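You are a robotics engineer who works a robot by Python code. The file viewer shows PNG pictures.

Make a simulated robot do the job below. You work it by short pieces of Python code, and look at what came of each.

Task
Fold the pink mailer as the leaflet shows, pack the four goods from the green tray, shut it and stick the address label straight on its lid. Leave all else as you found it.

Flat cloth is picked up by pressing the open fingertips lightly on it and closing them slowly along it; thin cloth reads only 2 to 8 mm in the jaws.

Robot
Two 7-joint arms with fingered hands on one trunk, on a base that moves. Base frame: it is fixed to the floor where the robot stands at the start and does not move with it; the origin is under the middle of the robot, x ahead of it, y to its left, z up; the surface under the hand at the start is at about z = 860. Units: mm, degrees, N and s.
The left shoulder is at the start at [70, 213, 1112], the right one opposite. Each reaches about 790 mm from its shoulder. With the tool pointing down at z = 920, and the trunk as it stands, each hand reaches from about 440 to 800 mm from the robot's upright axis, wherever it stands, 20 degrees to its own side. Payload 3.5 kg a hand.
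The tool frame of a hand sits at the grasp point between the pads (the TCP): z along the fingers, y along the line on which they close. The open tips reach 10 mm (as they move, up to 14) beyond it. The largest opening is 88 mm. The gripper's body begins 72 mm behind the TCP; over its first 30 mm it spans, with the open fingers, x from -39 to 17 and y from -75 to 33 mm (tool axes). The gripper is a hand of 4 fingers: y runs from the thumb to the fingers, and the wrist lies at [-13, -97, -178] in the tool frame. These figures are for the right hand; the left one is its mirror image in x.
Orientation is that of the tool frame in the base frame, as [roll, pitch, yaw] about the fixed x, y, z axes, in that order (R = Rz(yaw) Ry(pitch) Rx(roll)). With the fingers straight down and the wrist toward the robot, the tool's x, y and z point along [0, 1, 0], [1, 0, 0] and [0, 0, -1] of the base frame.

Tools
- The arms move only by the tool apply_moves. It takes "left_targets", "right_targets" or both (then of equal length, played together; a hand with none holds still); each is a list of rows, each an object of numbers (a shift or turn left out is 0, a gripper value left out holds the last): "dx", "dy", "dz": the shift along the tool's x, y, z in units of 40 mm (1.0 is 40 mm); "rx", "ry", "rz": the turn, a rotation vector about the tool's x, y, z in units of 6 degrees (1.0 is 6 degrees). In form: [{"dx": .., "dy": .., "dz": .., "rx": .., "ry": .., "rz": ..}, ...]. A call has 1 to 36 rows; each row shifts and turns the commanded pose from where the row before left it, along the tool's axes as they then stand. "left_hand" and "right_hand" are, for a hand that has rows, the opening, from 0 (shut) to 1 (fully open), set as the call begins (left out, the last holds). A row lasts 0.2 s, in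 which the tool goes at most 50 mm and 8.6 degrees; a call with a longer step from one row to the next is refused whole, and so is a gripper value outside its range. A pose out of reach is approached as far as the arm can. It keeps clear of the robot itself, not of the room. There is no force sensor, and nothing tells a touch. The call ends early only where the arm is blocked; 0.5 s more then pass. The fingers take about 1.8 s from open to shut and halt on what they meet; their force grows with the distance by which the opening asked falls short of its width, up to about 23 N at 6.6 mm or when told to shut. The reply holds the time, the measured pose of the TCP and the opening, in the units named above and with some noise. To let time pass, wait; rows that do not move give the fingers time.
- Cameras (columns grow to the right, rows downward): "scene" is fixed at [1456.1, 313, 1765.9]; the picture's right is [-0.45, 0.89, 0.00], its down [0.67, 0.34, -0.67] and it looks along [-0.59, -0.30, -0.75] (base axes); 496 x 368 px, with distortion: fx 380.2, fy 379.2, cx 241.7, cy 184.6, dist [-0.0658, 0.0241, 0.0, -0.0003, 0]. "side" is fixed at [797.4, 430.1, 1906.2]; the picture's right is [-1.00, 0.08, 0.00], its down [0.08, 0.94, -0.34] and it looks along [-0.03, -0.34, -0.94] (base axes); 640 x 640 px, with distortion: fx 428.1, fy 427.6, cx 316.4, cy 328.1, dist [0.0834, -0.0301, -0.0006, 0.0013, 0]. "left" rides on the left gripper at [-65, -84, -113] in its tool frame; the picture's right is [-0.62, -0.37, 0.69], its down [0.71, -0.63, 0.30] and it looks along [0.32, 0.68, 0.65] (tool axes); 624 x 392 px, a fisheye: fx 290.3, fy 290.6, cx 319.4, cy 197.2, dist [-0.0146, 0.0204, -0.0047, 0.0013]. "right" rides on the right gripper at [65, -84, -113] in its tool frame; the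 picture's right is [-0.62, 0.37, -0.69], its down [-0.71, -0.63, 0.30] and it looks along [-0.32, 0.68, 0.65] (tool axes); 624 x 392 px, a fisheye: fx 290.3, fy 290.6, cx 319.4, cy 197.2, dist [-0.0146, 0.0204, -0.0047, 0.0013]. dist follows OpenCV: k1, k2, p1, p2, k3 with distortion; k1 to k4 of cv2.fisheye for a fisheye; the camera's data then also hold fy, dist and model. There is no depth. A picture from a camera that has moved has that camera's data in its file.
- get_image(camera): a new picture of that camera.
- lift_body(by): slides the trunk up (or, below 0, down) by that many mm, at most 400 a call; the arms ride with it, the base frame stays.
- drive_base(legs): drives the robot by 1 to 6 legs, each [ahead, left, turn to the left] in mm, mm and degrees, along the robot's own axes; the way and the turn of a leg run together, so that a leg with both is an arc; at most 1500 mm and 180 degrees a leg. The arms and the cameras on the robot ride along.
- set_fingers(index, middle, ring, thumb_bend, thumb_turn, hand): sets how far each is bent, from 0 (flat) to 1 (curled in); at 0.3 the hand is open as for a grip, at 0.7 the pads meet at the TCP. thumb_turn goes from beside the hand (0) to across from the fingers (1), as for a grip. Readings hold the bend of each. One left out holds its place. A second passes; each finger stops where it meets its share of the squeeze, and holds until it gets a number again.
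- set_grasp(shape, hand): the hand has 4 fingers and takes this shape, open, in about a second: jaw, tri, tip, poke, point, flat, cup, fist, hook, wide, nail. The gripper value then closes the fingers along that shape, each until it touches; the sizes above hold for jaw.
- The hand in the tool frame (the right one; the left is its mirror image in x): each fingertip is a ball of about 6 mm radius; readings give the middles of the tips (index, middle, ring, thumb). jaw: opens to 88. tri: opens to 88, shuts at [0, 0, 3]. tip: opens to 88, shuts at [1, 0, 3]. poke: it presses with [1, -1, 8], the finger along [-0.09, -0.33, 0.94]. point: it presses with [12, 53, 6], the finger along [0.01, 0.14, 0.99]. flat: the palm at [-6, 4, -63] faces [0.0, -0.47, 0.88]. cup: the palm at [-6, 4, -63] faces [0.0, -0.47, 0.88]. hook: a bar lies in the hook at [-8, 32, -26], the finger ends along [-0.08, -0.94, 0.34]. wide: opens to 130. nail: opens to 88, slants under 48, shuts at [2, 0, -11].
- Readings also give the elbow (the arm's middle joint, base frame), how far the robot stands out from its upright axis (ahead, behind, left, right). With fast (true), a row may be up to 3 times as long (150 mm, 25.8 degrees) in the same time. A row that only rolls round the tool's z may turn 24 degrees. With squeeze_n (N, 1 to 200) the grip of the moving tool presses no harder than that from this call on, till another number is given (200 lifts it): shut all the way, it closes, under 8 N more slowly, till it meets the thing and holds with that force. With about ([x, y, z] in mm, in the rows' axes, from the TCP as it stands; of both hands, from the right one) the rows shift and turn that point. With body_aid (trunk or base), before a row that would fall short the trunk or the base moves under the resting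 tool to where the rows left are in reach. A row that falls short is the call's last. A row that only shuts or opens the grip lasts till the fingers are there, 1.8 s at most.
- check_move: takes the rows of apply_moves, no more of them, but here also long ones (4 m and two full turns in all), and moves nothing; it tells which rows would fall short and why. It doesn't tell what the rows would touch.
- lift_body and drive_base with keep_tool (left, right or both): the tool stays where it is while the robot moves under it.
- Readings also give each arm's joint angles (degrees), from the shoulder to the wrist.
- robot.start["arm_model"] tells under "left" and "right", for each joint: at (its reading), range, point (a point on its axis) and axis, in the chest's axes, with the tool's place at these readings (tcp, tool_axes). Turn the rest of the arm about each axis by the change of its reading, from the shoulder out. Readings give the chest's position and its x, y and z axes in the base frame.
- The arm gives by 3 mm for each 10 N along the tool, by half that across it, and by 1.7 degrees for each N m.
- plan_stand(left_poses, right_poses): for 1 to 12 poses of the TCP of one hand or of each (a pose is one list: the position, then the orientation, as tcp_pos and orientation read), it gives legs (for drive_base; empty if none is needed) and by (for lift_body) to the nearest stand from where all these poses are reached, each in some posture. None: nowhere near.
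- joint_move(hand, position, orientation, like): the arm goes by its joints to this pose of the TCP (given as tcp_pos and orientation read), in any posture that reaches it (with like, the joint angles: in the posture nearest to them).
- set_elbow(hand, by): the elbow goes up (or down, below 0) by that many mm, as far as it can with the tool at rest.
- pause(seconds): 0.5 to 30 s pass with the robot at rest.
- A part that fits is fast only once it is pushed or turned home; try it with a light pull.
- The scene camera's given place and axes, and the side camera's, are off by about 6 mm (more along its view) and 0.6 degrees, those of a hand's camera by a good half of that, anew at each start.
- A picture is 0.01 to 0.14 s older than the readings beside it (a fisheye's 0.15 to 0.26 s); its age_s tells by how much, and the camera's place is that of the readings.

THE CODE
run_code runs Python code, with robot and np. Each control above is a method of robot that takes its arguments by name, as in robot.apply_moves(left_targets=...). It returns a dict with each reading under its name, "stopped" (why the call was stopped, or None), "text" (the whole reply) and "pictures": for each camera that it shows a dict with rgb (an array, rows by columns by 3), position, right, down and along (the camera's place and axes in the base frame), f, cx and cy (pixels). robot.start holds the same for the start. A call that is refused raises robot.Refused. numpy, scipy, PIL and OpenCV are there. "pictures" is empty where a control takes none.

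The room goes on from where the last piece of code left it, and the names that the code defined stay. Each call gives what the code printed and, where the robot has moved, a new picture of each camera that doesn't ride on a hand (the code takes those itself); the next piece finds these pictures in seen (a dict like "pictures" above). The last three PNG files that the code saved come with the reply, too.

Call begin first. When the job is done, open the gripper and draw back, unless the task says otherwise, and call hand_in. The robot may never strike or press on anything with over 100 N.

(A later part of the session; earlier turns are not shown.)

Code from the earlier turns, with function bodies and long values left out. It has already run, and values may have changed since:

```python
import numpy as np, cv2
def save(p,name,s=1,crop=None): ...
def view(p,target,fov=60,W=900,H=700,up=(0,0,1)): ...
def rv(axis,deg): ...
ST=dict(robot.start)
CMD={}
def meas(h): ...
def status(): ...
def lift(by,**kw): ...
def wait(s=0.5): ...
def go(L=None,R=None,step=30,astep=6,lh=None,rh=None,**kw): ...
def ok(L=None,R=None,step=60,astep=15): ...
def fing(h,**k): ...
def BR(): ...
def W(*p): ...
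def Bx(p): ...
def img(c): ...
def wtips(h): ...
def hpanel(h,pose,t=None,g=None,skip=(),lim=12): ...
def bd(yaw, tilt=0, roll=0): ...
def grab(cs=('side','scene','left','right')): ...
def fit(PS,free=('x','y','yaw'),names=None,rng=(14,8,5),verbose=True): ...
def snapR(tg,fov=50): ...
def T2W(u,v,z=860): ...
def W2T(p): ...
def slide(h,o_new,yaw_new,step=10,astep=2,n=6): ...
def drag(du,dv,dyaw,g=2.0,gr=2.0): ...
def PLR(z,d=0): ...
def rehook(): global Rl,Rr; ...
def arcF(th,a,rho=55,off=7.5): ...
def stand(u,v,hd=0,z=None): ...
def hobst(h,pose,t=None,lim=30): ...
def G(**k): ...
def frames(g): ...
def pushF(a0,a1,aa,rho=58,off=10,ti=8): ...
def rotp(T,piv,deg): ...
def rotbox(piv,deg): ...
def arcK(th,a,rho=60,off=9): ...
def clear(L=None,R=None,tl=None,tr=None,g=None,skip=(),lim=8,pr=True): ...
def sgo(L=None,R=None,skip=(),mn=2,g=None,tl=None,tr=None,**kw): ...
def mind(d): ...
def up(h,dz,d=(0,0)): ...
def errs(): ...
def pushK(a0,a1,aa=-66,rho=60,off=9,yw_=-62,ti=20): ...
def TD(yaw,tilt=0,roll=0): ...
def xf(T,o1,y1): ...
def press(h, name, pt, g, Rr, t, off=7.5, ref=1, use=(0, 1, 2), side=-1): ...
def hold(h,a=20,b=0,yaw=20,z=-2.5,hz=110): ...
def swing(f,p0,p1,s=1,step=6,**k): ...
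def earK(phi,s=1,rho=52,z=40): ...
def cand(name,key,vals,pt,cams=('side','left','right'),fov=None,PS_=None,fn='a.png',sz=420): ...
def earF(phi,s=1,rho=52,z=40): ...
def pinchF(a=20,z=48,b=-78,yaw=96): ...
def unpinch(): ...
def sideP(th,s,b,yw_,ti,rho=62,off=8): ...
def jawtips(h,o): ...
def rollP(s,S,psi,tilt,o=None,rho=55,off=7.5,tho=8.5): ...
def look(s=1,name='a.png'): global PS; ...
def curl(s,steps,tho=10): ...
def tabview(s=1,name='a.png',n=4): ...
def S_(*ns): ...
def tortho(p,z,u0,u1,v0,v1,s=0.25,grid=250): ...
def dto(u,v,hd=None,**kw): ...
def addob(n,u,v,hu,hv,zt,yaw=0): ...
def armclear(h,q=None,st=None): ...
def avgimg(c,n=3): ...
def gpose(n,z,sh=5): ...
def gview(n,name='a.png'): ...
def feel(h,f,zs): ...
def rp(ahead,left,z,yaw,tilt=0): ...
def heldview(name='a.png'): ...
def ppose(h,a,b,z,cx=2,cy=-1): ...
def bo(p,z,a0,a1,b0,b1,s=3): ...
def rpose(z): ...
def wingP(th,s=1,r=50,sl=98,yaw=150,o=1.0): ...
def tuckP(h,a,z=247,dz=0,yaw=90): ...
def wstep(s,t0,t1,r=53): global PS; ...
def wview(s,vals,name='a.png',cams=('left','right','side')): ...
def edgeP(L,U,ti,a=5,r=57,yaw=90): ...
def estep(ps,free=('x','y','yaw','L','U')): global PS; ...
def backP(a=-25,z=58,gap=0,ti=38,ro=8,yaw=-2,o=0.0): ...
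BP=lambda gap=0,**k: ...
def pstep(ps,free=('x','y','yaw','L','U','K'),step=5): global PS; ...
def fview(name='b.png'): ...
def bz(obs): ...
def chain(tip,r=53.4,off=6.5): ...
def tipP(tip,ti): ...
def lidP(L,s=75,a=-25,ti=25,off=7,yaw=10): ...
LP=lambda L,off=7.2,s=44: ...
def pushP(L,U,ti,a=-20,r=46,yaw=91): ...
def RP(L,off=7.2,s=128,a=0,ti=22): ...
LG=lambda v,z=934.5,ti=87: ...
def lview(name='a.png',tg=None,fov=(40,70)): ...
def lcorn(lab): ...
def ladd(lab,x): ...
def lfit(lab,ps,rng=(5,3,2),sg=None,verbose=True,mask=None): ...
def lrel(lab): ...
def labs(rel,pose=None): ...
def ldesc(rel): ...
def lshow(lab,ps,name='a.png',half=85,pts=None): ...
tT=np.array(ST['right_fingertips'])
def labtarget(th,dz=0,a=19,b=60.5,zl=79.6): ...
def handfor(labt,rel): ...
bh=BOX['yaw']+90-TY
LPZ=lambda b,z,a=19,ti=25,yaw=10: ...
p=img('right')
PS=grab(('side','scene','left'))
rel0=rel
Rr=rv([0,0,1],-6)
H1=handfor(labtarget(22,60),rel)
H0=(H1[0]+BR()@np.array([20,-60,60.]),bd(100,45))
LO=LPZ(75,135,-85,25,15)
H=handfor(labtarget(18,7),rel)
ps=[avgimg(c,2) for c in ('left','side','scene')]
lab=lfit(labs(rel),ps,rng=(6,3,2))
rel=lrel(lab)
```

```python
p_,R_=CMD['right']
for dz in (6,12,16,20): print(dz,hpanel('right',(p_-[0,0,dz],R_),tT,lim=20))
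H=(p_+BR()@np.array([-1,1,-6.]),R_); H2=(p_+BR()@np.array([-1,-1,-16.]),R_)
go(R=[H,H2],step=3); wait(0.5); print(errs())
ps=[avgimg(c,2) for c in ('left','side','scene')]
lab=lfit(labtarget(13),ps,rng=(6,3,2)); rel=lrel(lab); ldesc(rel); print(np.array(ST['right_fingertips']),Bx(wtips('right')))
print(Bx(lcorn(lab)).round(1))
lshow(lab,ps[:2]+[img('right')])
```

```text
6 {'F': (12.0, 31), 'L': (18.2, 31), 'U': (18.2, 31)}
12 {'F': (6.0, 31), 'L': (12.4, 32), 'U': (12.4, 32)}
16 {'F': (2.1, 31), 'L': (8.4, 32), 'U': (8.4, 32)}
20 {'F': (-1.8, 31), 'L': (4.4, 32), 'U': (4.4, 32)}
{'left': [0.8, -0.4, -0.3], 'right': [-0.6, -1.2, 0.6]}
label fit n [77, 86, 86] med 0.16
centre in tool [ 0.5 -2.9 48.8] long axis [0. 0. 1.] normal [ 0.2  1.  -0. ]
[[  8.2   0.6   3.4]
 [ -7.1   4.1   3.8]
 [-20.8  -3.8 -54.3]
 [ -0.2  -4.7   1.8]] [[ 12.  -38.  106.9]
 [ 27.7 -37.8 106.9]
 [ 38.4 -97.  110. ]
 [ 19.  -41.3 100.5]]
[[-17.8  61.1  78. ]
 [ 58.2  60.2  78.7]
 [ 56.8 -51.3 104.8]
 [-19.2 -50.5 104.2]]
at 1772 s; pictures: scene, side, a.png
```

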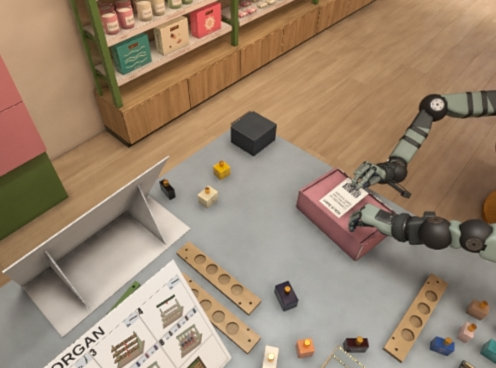

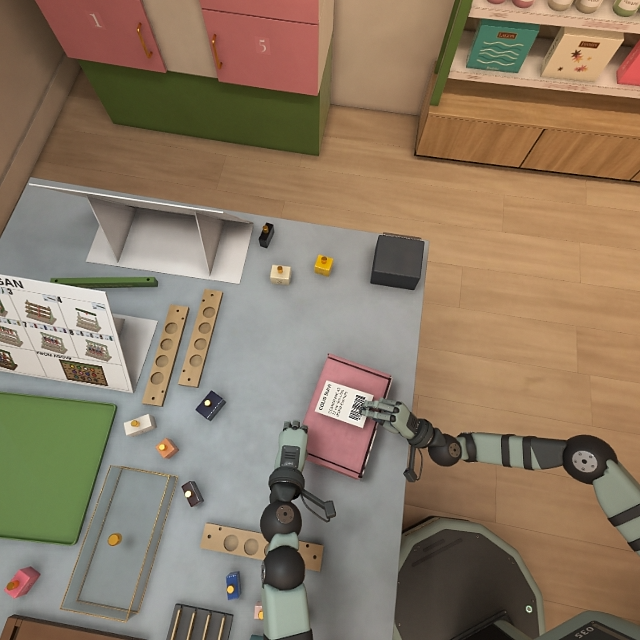

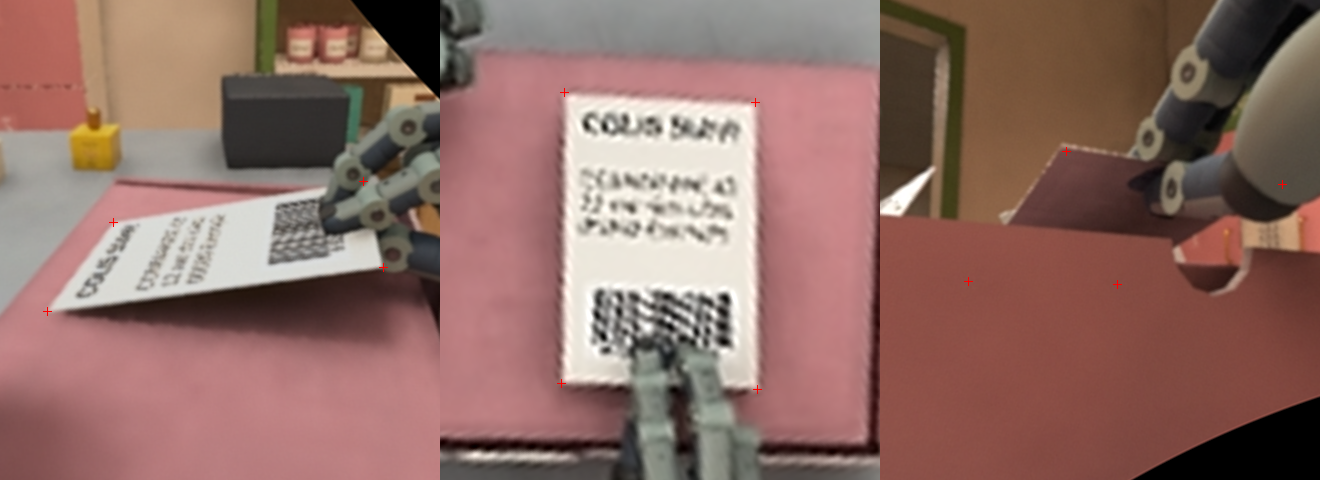

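```python
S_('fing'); print(ST['right_bend'])
fing('right',index=0.55,middle=0.55); wait(0.5); print(ST['right_bend'],np.array(ST['right_fingertips']))
ps=[avgimg(c,2) for c in ('left','side','scene')]
lab=lfit(lab,ps,rng=(6,3,2)); print(Bx(lcorn(lab)).round(1),Bx(wtips('right')))
lshow(lab,ps[:2]+[img('right')])
```

```text
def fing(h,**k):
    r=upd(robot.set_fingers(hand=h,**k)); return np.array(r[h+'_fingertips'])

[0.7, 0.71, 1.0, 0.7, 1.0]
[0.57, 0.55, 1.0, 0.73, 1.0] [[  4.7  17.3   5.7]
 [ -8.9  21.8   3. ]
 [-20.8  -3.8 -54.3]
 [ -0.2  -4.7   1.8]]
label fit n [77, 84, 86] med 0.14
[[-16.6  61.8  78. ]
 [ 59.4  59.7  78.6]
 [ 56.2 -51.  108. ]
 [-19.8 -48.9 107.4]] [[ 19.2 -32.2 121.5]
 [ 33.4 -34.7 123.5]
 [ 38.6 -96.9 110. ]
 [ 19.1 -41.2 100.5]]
at 1773 s; pictures: scene, side, a.png
```

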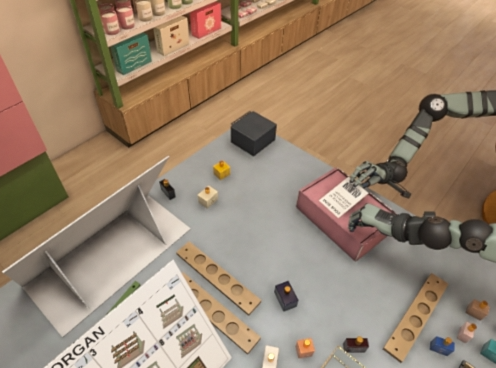

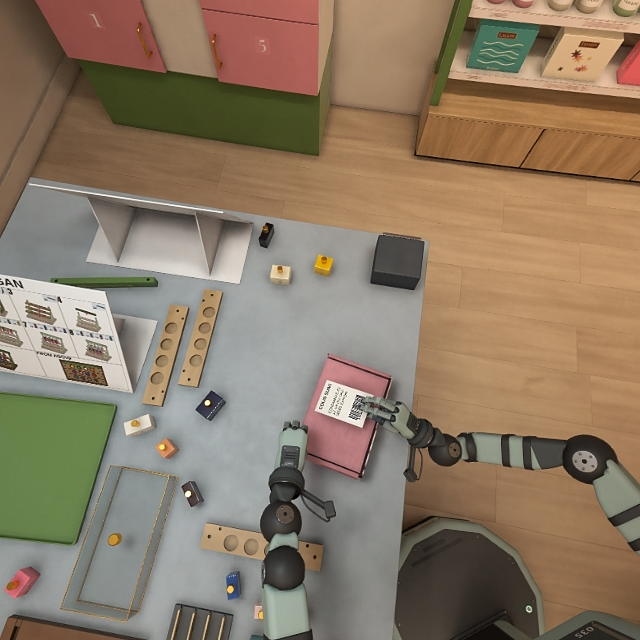

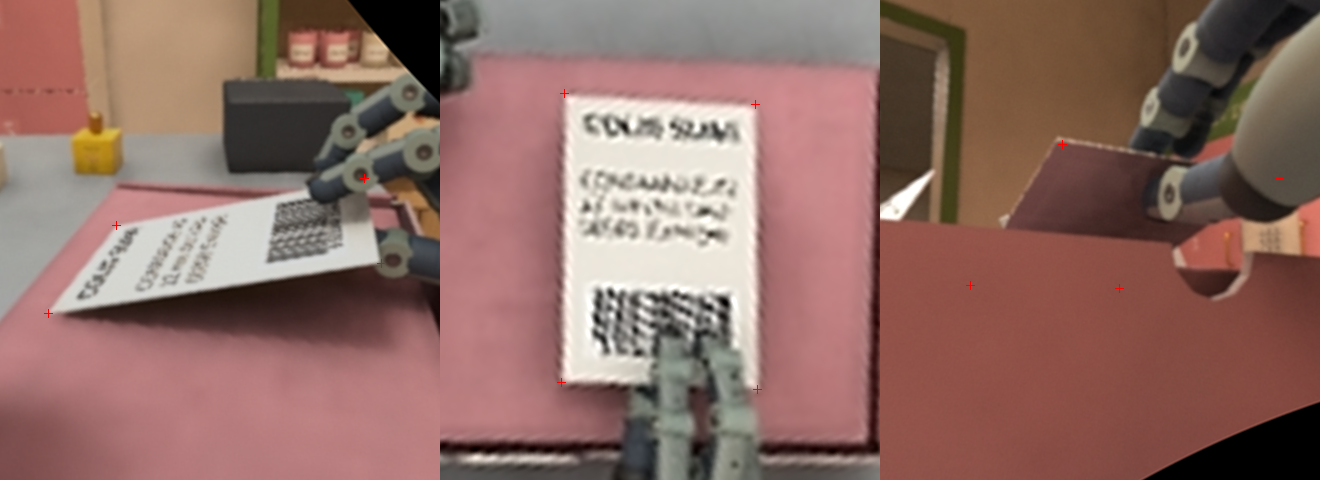

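```python
def lcheck(name='a.png',rng=(6,3,2),init=None):
    global lab
    ps=[avgimg(c,2) for c in ('left','side','scene')]; lab=lfit(init or lab,ps,rng=rng); C=Bx(lcorn(lab)); d=(C[0]+C[1]-C[2]-C[3])/2
    print(C.round(1).tolist(),'yaw',round(np.degrees(np.arctan2(-d[0],d[1])),2),'thumb',Bx(wtips('right'))[3]); lshow(lab,ps[:2]+[img('right')],name)
go(R=up('right',0,(3,0)),step=1.5); wait(0.5); lcheck('b.png')
go(R=up('right',0,(0,-4)),step=1.5); wait(0.5); lcheck()
```

```text
label fit n [84, 86, 88] med 0.15
[[-16.3, 60.5, 78.0], [59.7, 60.4, 78.6], [59.3, -50.3, 108.0], [-16.7, -50.2, 107.4]] yaw -0.2 thumb [ 21.4 -40.2  99.8]
label fit n [84, 87, 89] med 0.15
[[-16.3, 59.6, 77.9], [59.7, 59.9, 78.6], [59.7, -51.0, 107.4], [-16.3, -51.3, 106.7]] yaw 0.04 thumb [ 22.  -44.6 101.1]
at 1776 s; pictures: scene, side, b.png, a.png
```

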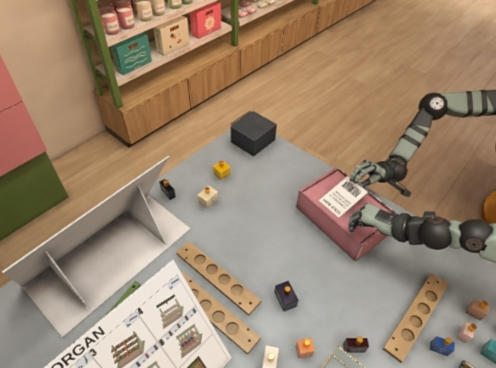

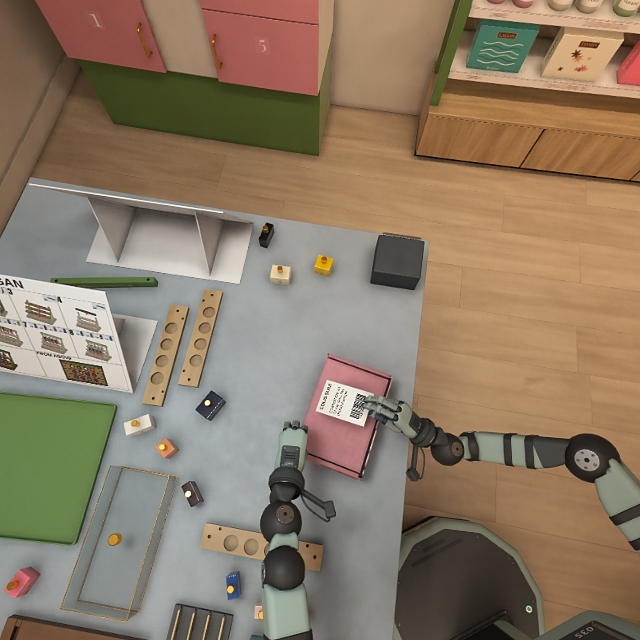

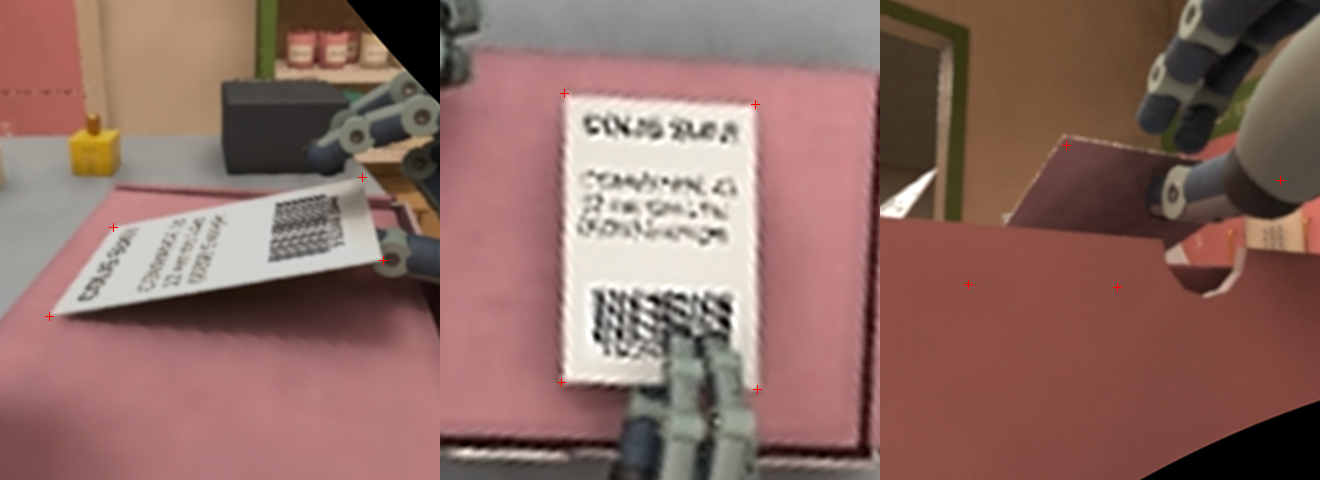

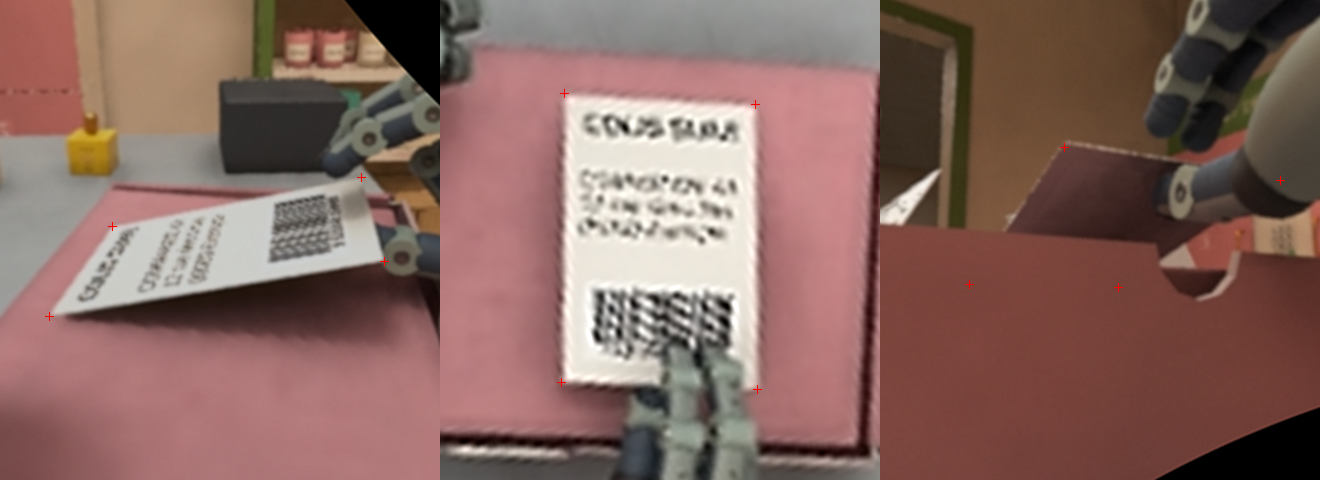

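```python
go(R=up('right',-3.5,(0,-6)),step=1.5); wait(0.5); lcheck('b.png')
go(R=up('right',-7,(0,-13)),step=1.5); go(R=up('right',0,(0,-12)),step=4); wait(1); print(errs())
lcheck(rng=(10,6,3,2),init=labtarget(-1.5,a=21.5,b=60))
```

```text
label fit n [85, 88, 94] med 0.15
[[-16.4, 58.6, 77.9], [59.6, 58.9, 78.6], [59.9, -53.1, 102.5], [-16.1, -53.4, 101.9]] yaw 0.11 thumb [ 20.6 -51.2  97.6]
{'left': [0.9, -0.4, -0.3], 'right': [-1.7, -1.9, -1.7]}
label fit n [94, 94, 94] med 0.1
[[-16.6, 61.6, 78.3], [59.4, 61.0, 78.6], [58.5, -53.6, 74.7], [-17.5, -52.9, 74.3]] yaw -0.46 thumb [ 22.2 -77.3  88.5]
at 1783 s; pictures: scene, side, b.png, a.png
```

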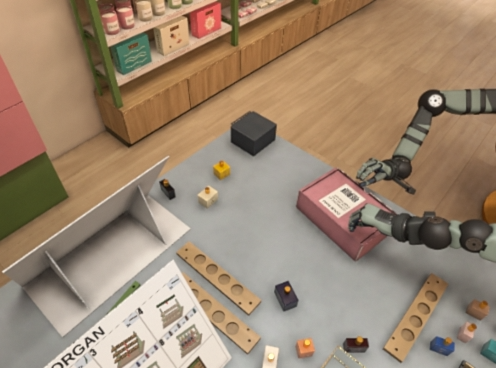

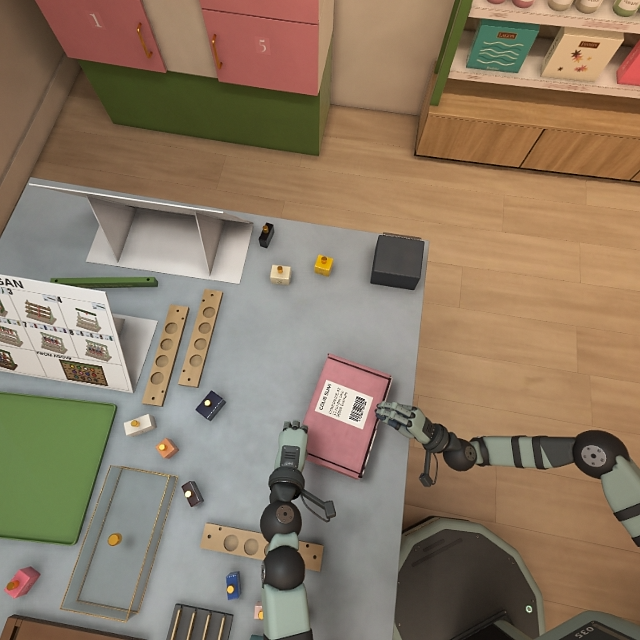

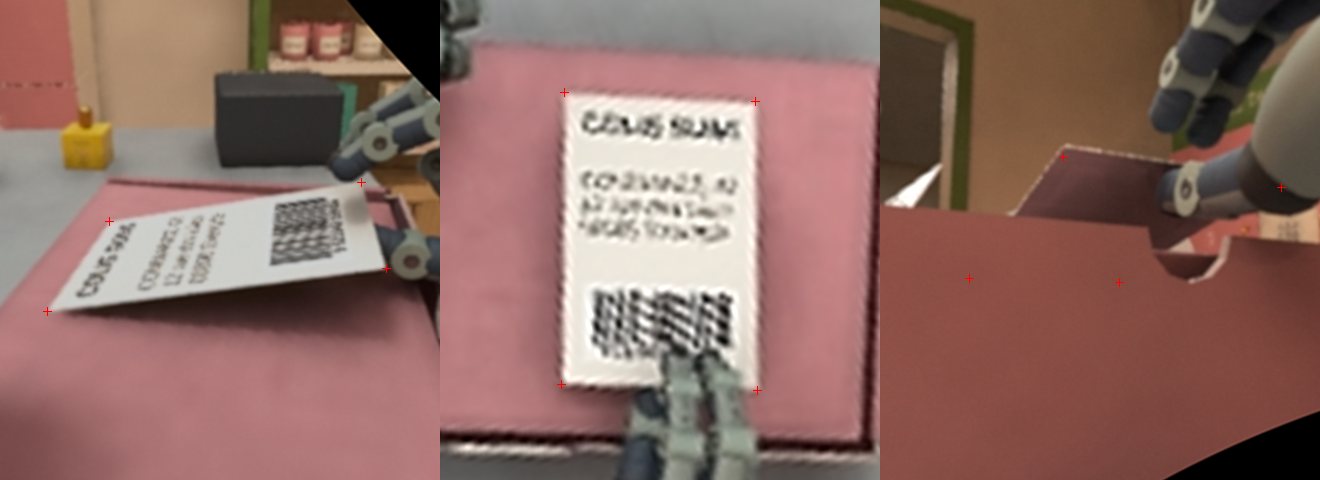

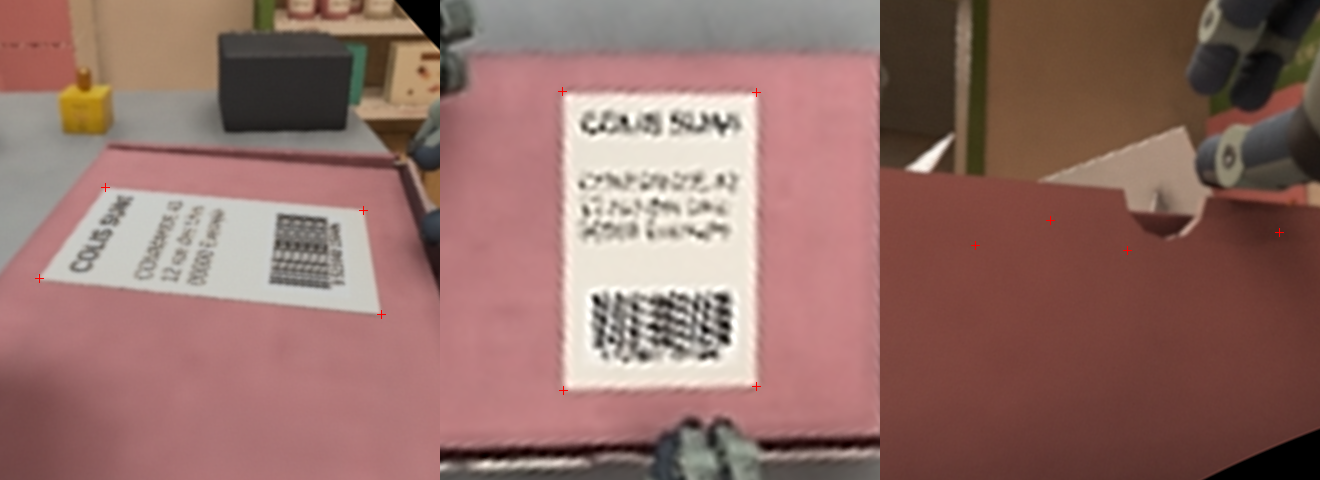

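```python
import inspect
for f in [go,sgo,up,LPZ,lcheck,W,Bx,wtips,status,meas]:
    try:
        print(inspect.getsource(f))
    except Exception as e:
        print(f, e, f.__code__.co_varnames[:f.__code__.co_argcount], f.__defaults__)
status()
print(CMD)
```

```text
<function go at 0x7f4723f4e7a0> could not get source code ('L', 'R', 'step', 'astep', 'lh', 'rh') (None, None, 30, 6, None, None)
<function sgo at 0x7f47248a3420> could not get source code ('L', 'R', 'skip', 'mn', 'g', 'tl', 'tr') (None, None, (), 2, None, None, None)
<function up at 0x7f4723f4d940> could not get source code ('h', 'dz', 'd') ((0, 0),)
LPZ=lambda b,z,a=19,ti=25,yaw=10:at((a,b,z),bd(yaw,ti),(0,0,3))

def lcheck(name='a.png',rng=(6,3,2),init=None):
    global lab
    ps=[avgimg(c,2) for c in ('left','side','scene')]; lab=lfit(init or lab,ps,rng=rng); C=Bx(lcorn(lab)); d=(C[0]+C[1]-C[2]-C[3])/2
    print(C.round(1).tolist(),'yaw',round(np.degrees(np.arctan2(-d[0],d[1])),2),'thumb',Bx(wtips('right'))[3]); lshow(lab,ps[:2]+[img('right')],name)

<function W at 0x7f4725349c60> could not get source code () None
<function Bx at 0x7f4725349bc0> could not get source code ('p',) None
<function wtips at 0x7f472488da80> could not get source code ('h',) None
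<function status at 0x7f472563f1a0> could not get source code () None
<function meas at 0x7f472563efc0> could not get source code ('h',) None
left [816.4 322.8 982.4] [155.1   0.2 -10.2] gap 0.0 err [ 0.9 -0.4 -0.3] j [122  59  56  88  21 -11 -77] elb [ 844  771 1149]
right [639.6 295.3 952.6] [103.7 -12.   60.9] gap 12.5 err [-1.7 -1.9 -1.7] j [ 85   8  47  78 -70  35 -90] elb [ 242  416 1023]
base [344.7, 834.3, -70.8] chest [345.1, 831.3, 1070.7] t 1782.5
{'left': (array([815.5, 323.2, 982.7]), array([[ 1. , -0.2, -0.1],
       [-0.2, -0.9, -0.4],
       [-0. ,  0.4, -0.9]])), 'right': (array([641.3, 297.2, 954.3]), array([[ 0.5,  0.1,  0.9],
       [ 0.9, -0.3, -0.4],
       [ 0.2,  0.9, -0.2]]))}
at 1783 s; pictures: none, as the robot has not moved
```

```python
print(Bx(wtips('right')).round(1)); print(Bx(wtips('left')).round(1))
print(Bx(CMD['right'][0]), Bx(CMD['left'][0]))
lcheck('a.png')
from PIL import Image
for c in ('scene','side'):
    p=img(c); Image.fromarray(p['rgb']).resize((p['rgb'].shape[1]*2,p['rgb'].shape[0]*2)).save(c+'.png')
```

```text
[[  24.5  -68.7  114.7]
 [  37.4  -70.4  110.8]
 [  42.4 -132.7   97.2]
 [  22.2  -77.3   88.5]]
[[-69.6  66.2 121.2]
 [-76.9  79.9 121.2]
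 [-80.3  93.7 123.2]
 [-72.5  72.2 124.2]]
[ 21.4 -76.9  94.3] [-76.2  69.7 122.7]
label fit n [94, 94, 94] med 0.1
[[-16.6, 61.6, 78.3], [59.4, 61.0, 78.6], [58.5, -53.6, 74.7], [-17.5, -52.9, 74.4]] yaw -0.46 thumb [ 22.2 -77.3  88.5]
at 1783 s; pictures: a.png, scene.png, side.png
```

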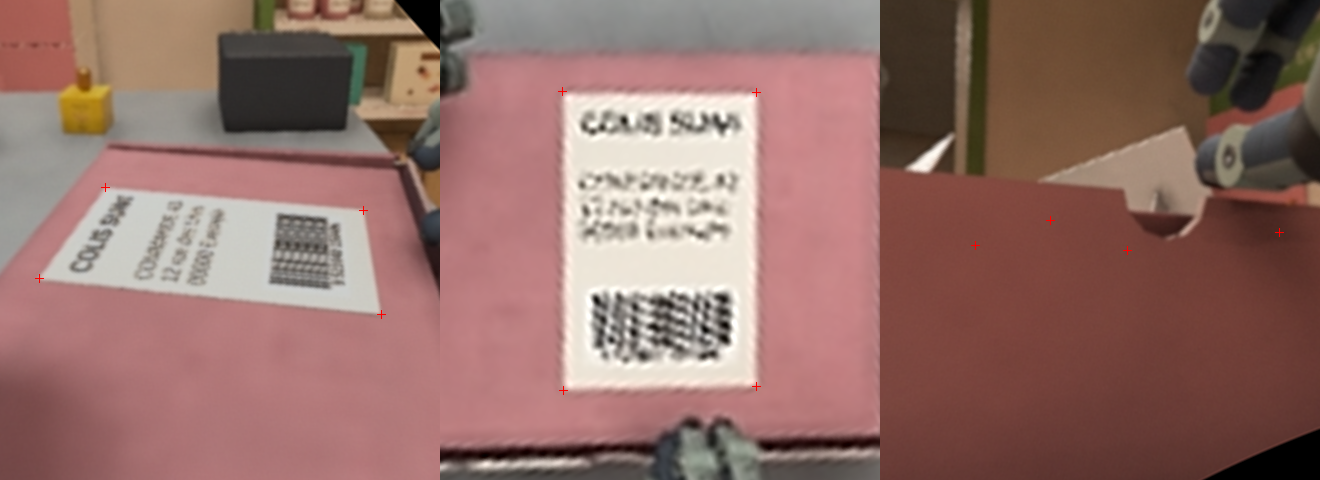

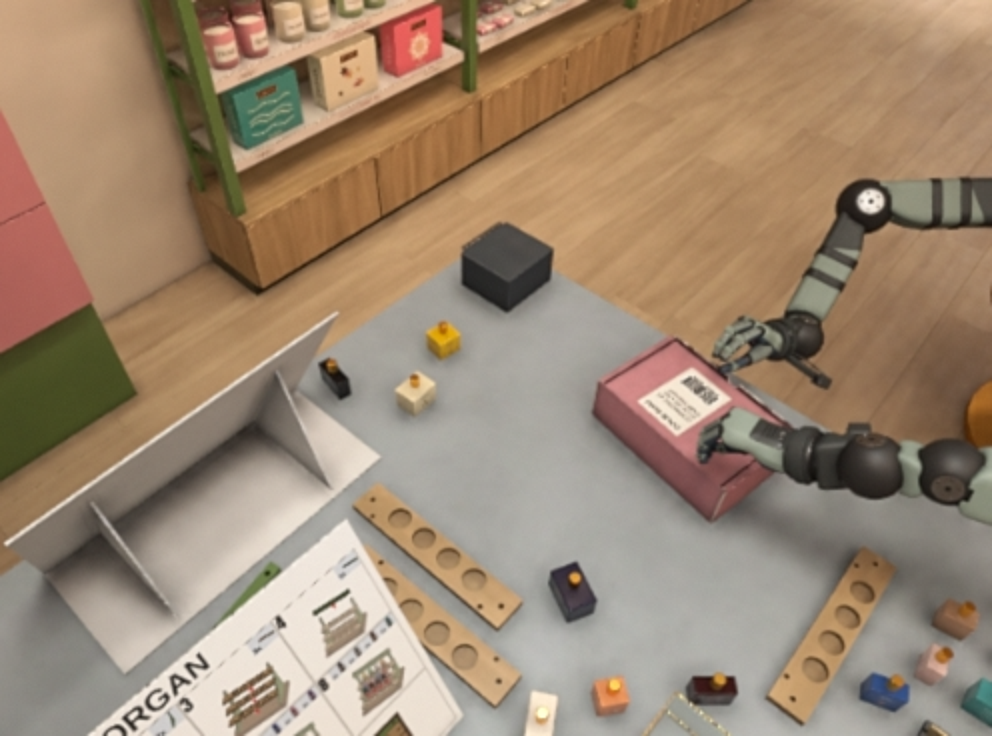

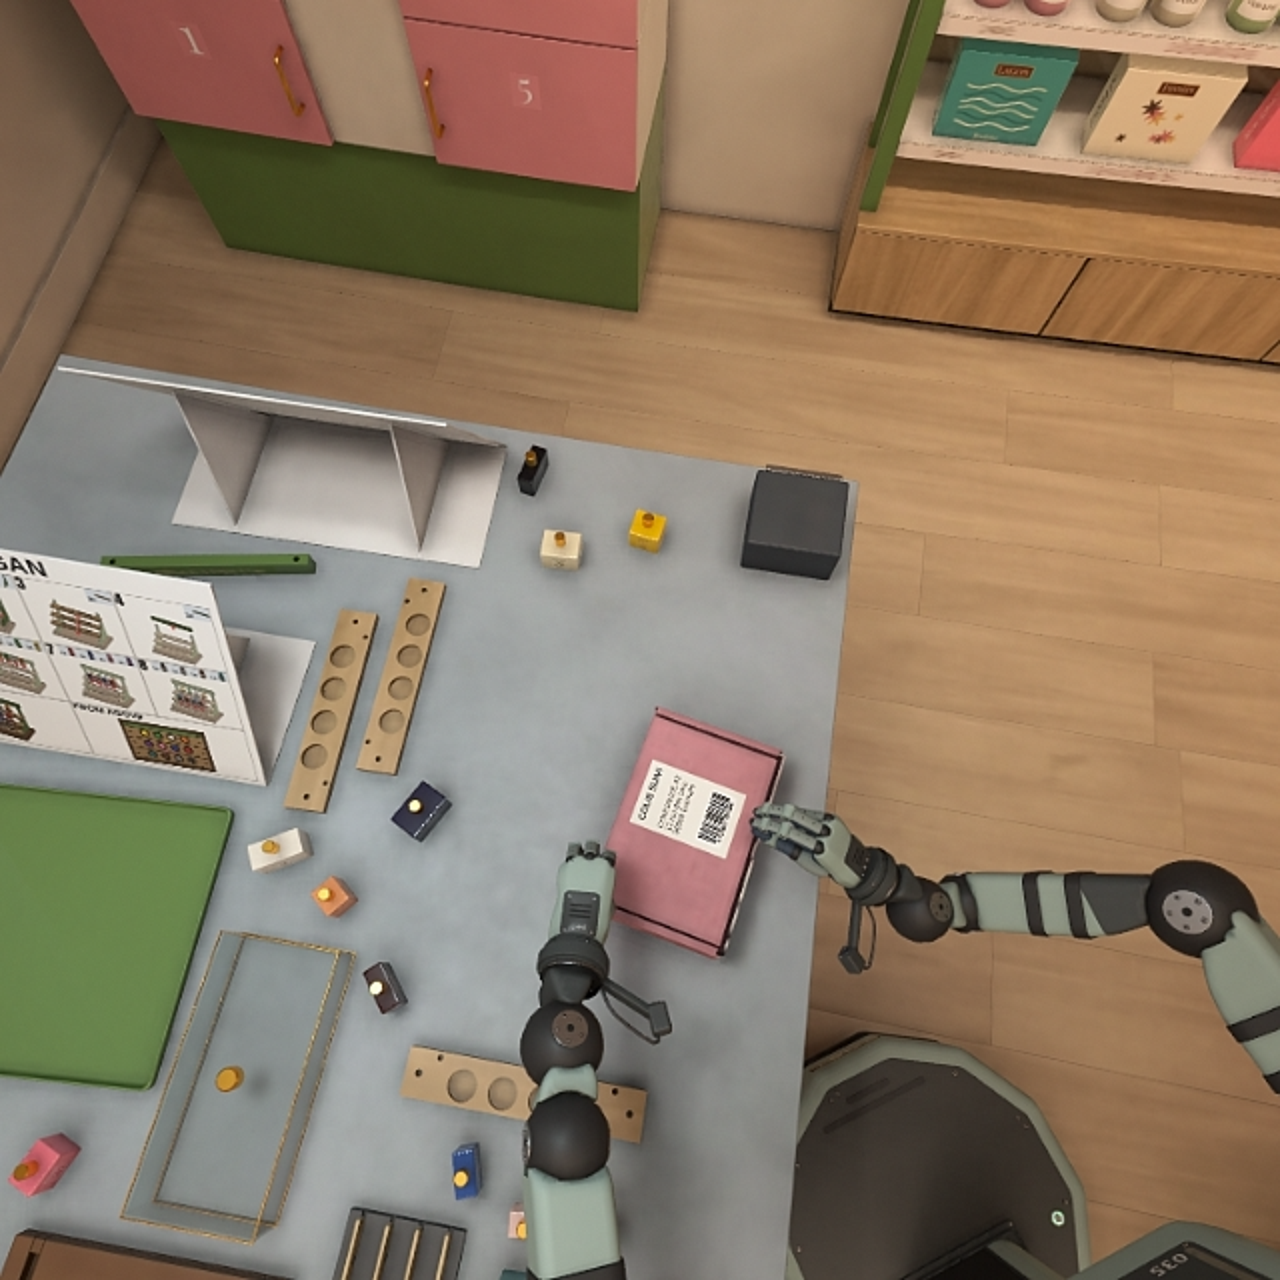

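```python
go(R=up('right',15,(0,-15)),step=10) if False else None
r=up('right',15,(0,-15))
print(type(r))
print(Bx(wtips('right')).round(1)); print(Bx(CMD['right'][0]))
```

```text
<class 'tuple'>
[[  24.5  -68.7  114.7]
 [  37.4  -70.4  110.8]
 [  42.4 -132.7   97.2]
 [  22.2  -77.3   88.5]]
[ 21.4 -76.9  94.3]
at 1783 s; pictures: none, as the robot has not moved
```

```python
go(R=up('right',15,(0,-15)),step=10)
go(R=up('right',40,(20,-50)),step=20)
print(Bx(wtips('right')).round(1)); status()
sgo(L=LPZ(4,110,a=21),skip=('L',),step=20)
print(Bx(wtips('left')).round(1)); status()
lcheck('a.png')
```

```text
[[  43.2 -133.6  170. ]
 [  56.1 -135.4  166.1]
 [  61.1 -197.7  152.8]
 [  40.9 -142.4  143.9]]
left [817.9 323.9 982.8] [155.1   0.2 -10.2] gap 0.0 err [2.4 0.7 0.1] j [121  59  56  88  20 -11 -78] elb [ 843  775 1150]
right [ 572.8  306.1 1008. ] [103.9 -12.1  60.8] gap 12.5 err [-1.2 -0.7 -1.3] j [  92   23   49  101  -72   32 -100] elb [ 166  402 1064]
base [344.7, 834.3, -70.8] chest [344.5, 833.7, 1073.5] t 1784.8
[[ 26.2  -1.1 113.6]
 [ 20.1  13.1 113.5]
 [ 17.8  27.2 115.4]
 [ 24.2   6.  116.3]]
left [715.  264.2 974.7] [155.    0.4 -15.1] gap 0.0 err [ 0.  -0.2  2. ] j [116  45  59  87  17  -5 -71] elb [ 814  705 1159]
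right [ 573.2  307.  1008.6] [103.7 -12.1  61. ] gap 12.5 err [-0.8  0.2 -0.7] j [  92   23   50  101  -71   33 -100] elb [ 164  404 1063]
base [344.7, 834.3, -70.8] chest [343.2, 831.9, 1069.8] t 1786.5
label fit n [83, 76, 62] med 0.24
[[-16.9, 63.0, 80.2], [59.1, 61.9, 79.8], [57.4, -52.7, 77.6], [-18.6, -51.6, 78.0]] yaw -0.86 thumb [  39.9 -142.4  144.5]
at 1786 s; pictures: scene, side, a.png
```

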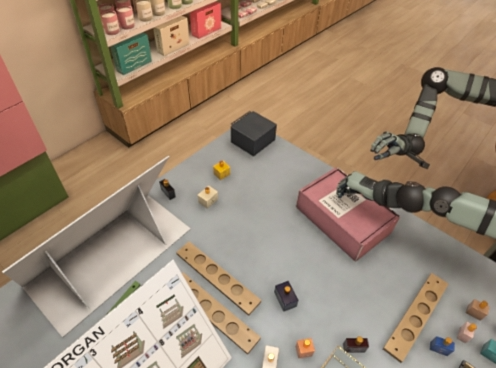

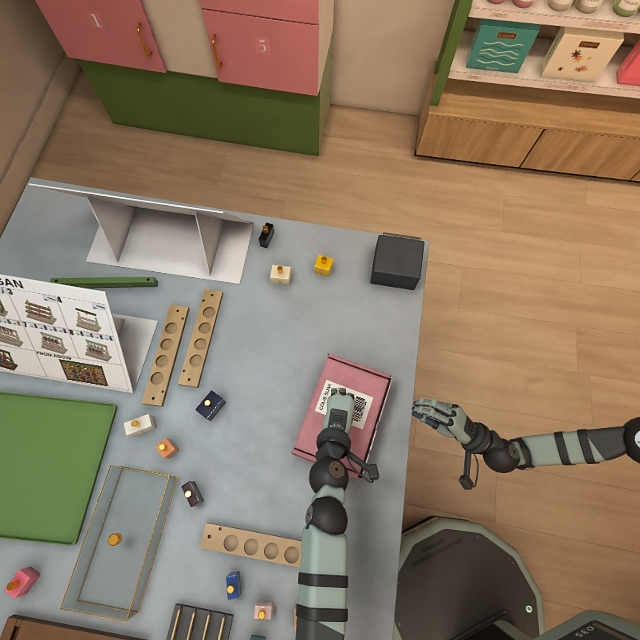

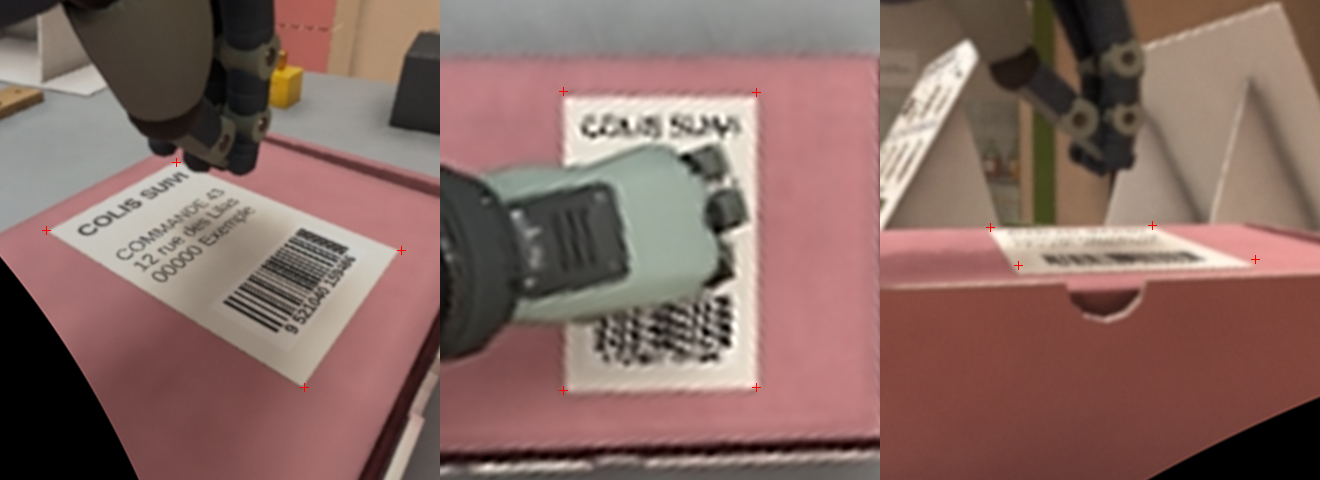

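```python
for z in (95,89,86,84,82,80,78):
    go(L=LPZ(2,z,a=19),step=6); wait(2) if wait.__code__.co_argcount else wait()
    t=Bx(wtips('left')); e=meas('left')[0]-CMD['left'][0]
    print(z,t[:,2].round(1),e.round(1))
    if e[2]>4.5: break
lcheck('a.png')
```

```text
95 [ 98.5  98.4 100.3 101.2] [ 0.7 -0.1  1.9]
89 [92.4 92.3 94.2 95.1] [ 0.5 -0.   1.8]
86 [88.3 88.2 90.1 91. ] [ 0.9 -0.5  0.7]
84 [87.2 87.2 89.1 90. ] [ 0.9 -0.7  1.7]
82 [87.  86.9 88.9 89.7] [ 0.8 -1.1  3.4]
80 [86.8 87.1 88.7 89.5] [ 0.7 -1.2  5.2]
label fit n [61, 76, 53] med 0.14
[[-16.7, 62.1, 78.6], [59.3, 61.2, 78.1], [57.9, -53.4, 76.1], [-18.1, -52.5, 76.6]] yaw -0.68 thumb [  39.8 -142.7  144.7]
at 1802 s; pictures: scene, side, a.png
```

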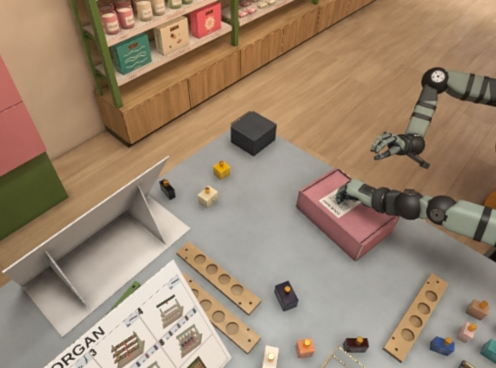

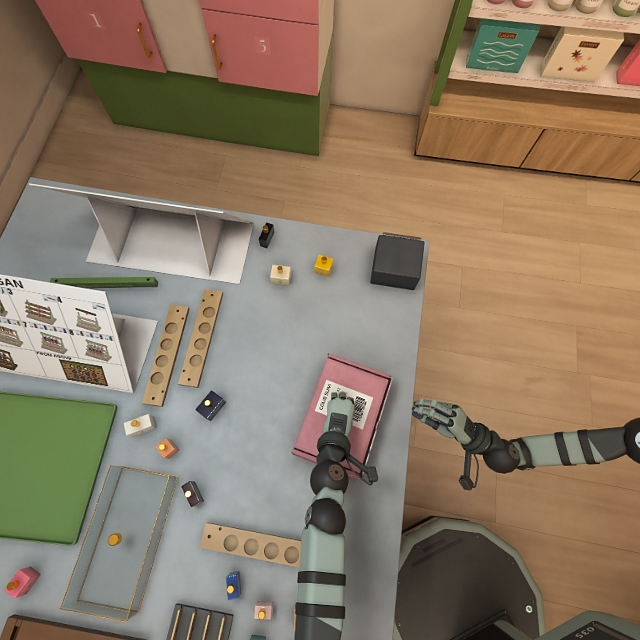

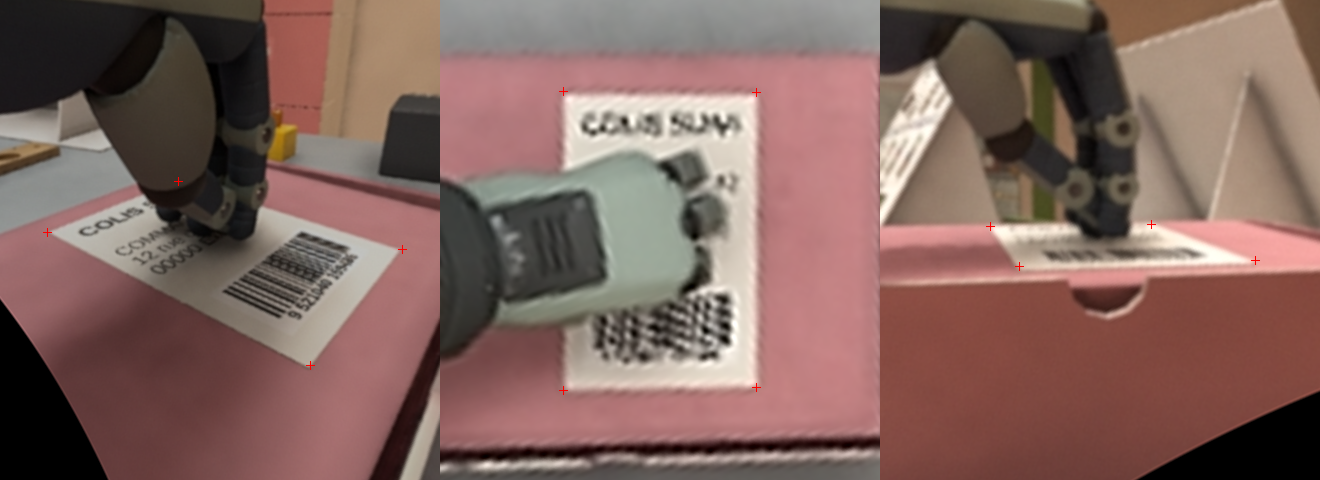

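```python
def press(a,b,dep=81.2):
    z=dep+0.025*b
    go(L=LPZ(b,97,a=a),step=20)
    go(L=LPZ(b,87,a=a),step=8)
    e0=meas('left')[0]-CMD['left'][0]
    go(L=LPZ(b,z,a=a),step=3); wait(3)
    t=Bx(wtips('left')); e=meas('left')[0]-CMD['left'][0]
    print((a,b),t[:2].round(1).tolist(),e0.round(1),e.round(1))
    go(L=LPZ(b,97,a=a),step=8)
go(L=LPZ(2,97,a=19),step=8)
for a,b in [(19,-36),(19,42),(44,42),(44,2)]:
    press(a,b)
lcheck('a.png')
```

```text
(19, -36) [[24.0, -40.1, 83.4], [17.6, -25.4, 82.6]] [ 0.5 -0.1  0.7] [ 1.  -0.4  1.6]
(19, 42) [[24.1, 39.1, 87.0], [17.7, 53.8, 86.1]] [ 0.2 -0.6  0.1] [ 2.1 -1.   3.1]
(44, 42) [[49.2, 37.6, 87.7], [42.9, 52.3, 86.8]] [ 0.  -1.3  0.5] [ 0.6 -0.5  3.8]
(44, 2) [[50.3, -3.3, 85.7], [44.1, 11.5, 84.8]] [-0.3 -0.9  0.8] [-0.6 -1.1  2.8]
label fit n [64, 68, 45] med 0.28
[[-16.7, 62.7, 80.4], [59.2, 61.6, 80.1], [57.6, -53.0, 78.4], [-18.4, -51.9, 78.7]] yaw -0.84 thumb [  40.1 -142.4  144.5]
at 1828 s; pictures: scene, side, a.png
```

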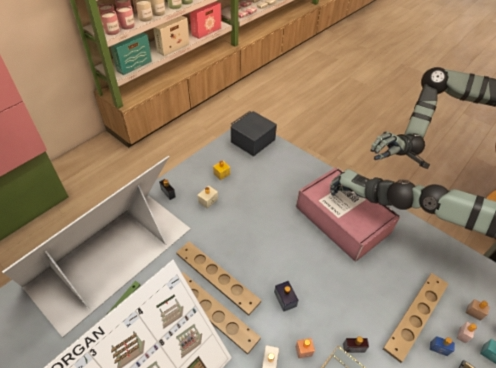

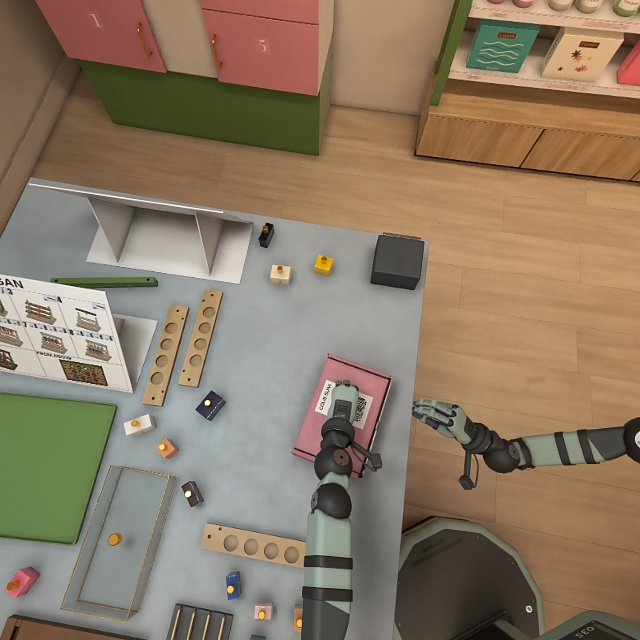

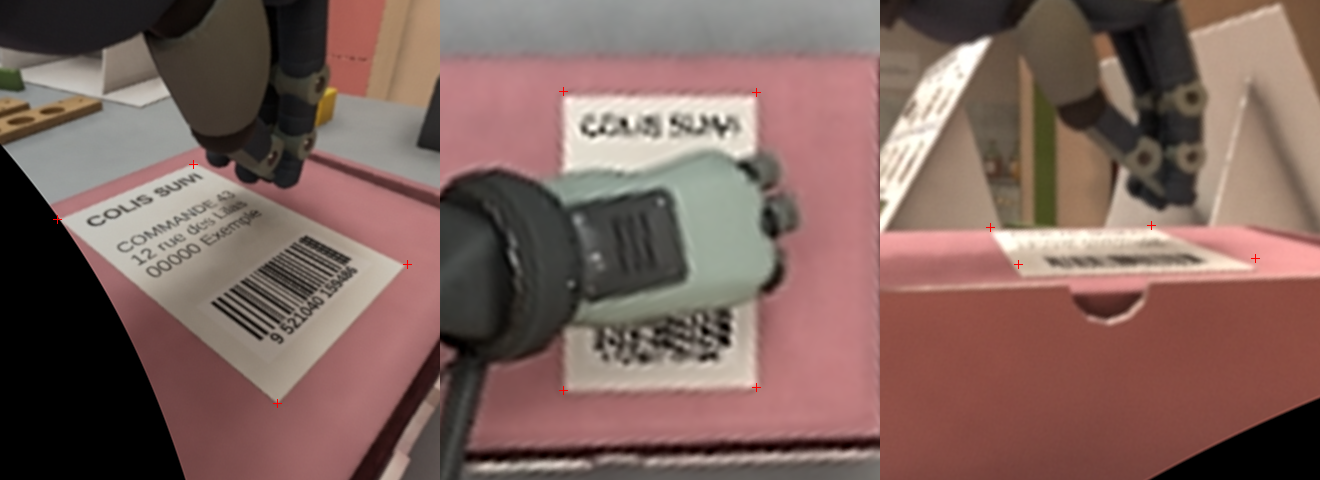

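```python
for a,b,d in [(44,-36,79.0),(19,-38,79.0),(-6,-36,79.0),(-6,2,80.5),(-6,42,81.2),(19,2,80.2)]:
    press(a,b,d)
go(L=LPZ(2,125,a=19),step=15)
sgo(L=LPZ(30,135,a=-70),skip=('L',),step=25)
lcheck('a.png')
status()
```

```text
(44, -36) [[50.4, -42.0, 84.9], [44.4, -28.4, 85.3]] [ 1.2 -0.6 -0.7] [-1.3 -0.9  5.2]
(19, -38) [[23.9, -41.3, 86.4], [18.2, -27.1, 85.0]] [ 0.2 -0.9  0.6] [ 1.8 -0.8  6.7]
(-6, -36) [[1.2, -40.1, 85.2], [-4.6, -25.9, 83.8]] [ 1.4  0.2 -0.2] [ 0.1 -2.4  5.5]
(-6, 2) [[0.6, -1.5, 85.4], [-5.2, 12.7, 84.0]] [ 2.  -0.5  1.8] [ 0.9 -2.2  3.2]
(-6, 42) [[0.8, 38.2, 87.6], [-5.0, 52.4, 86.2]] [ 0.8 -0.3  0.1] [ 0.5 -2.2  3.7]
(19, 2) [[23.8, -2.3, 85.4], [18.1, 12.0, 84.0]] [1.  0.3 0.8] [ 1.  -0.2  3.5]
label fit n [94, 94, 93] med 0.17
[[-16.7, 61.5, 77.2], [59.2, 61.2, 78.1], [58.8, -53.3, 73.3], [-17.2, -53.0, 72.3]] yaw -0.23 thumb [  39.4 -142.1  144.6]
left [777.9 335.4 998.4] [155.    0.3 -15.4] gap 0.0 err [ 0.6 -0.2  0.7] j [125  60  57  94  22 -12 -77] elb [ 842  782 1154]
right [ 573.7  307.3 1008.7] [103.7 -12.1  61.1] gap 12.5 err [-0.3  0.5 -0.6] j [  92   23   49  101  -71   33 -100] elb [ 164  400 1060]
base [344.7, 834.3, -70.8] chest [343.4, 833.2, 1071.3] t 1870.0
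at 1870 s; pictures: scene, side, a.png
```

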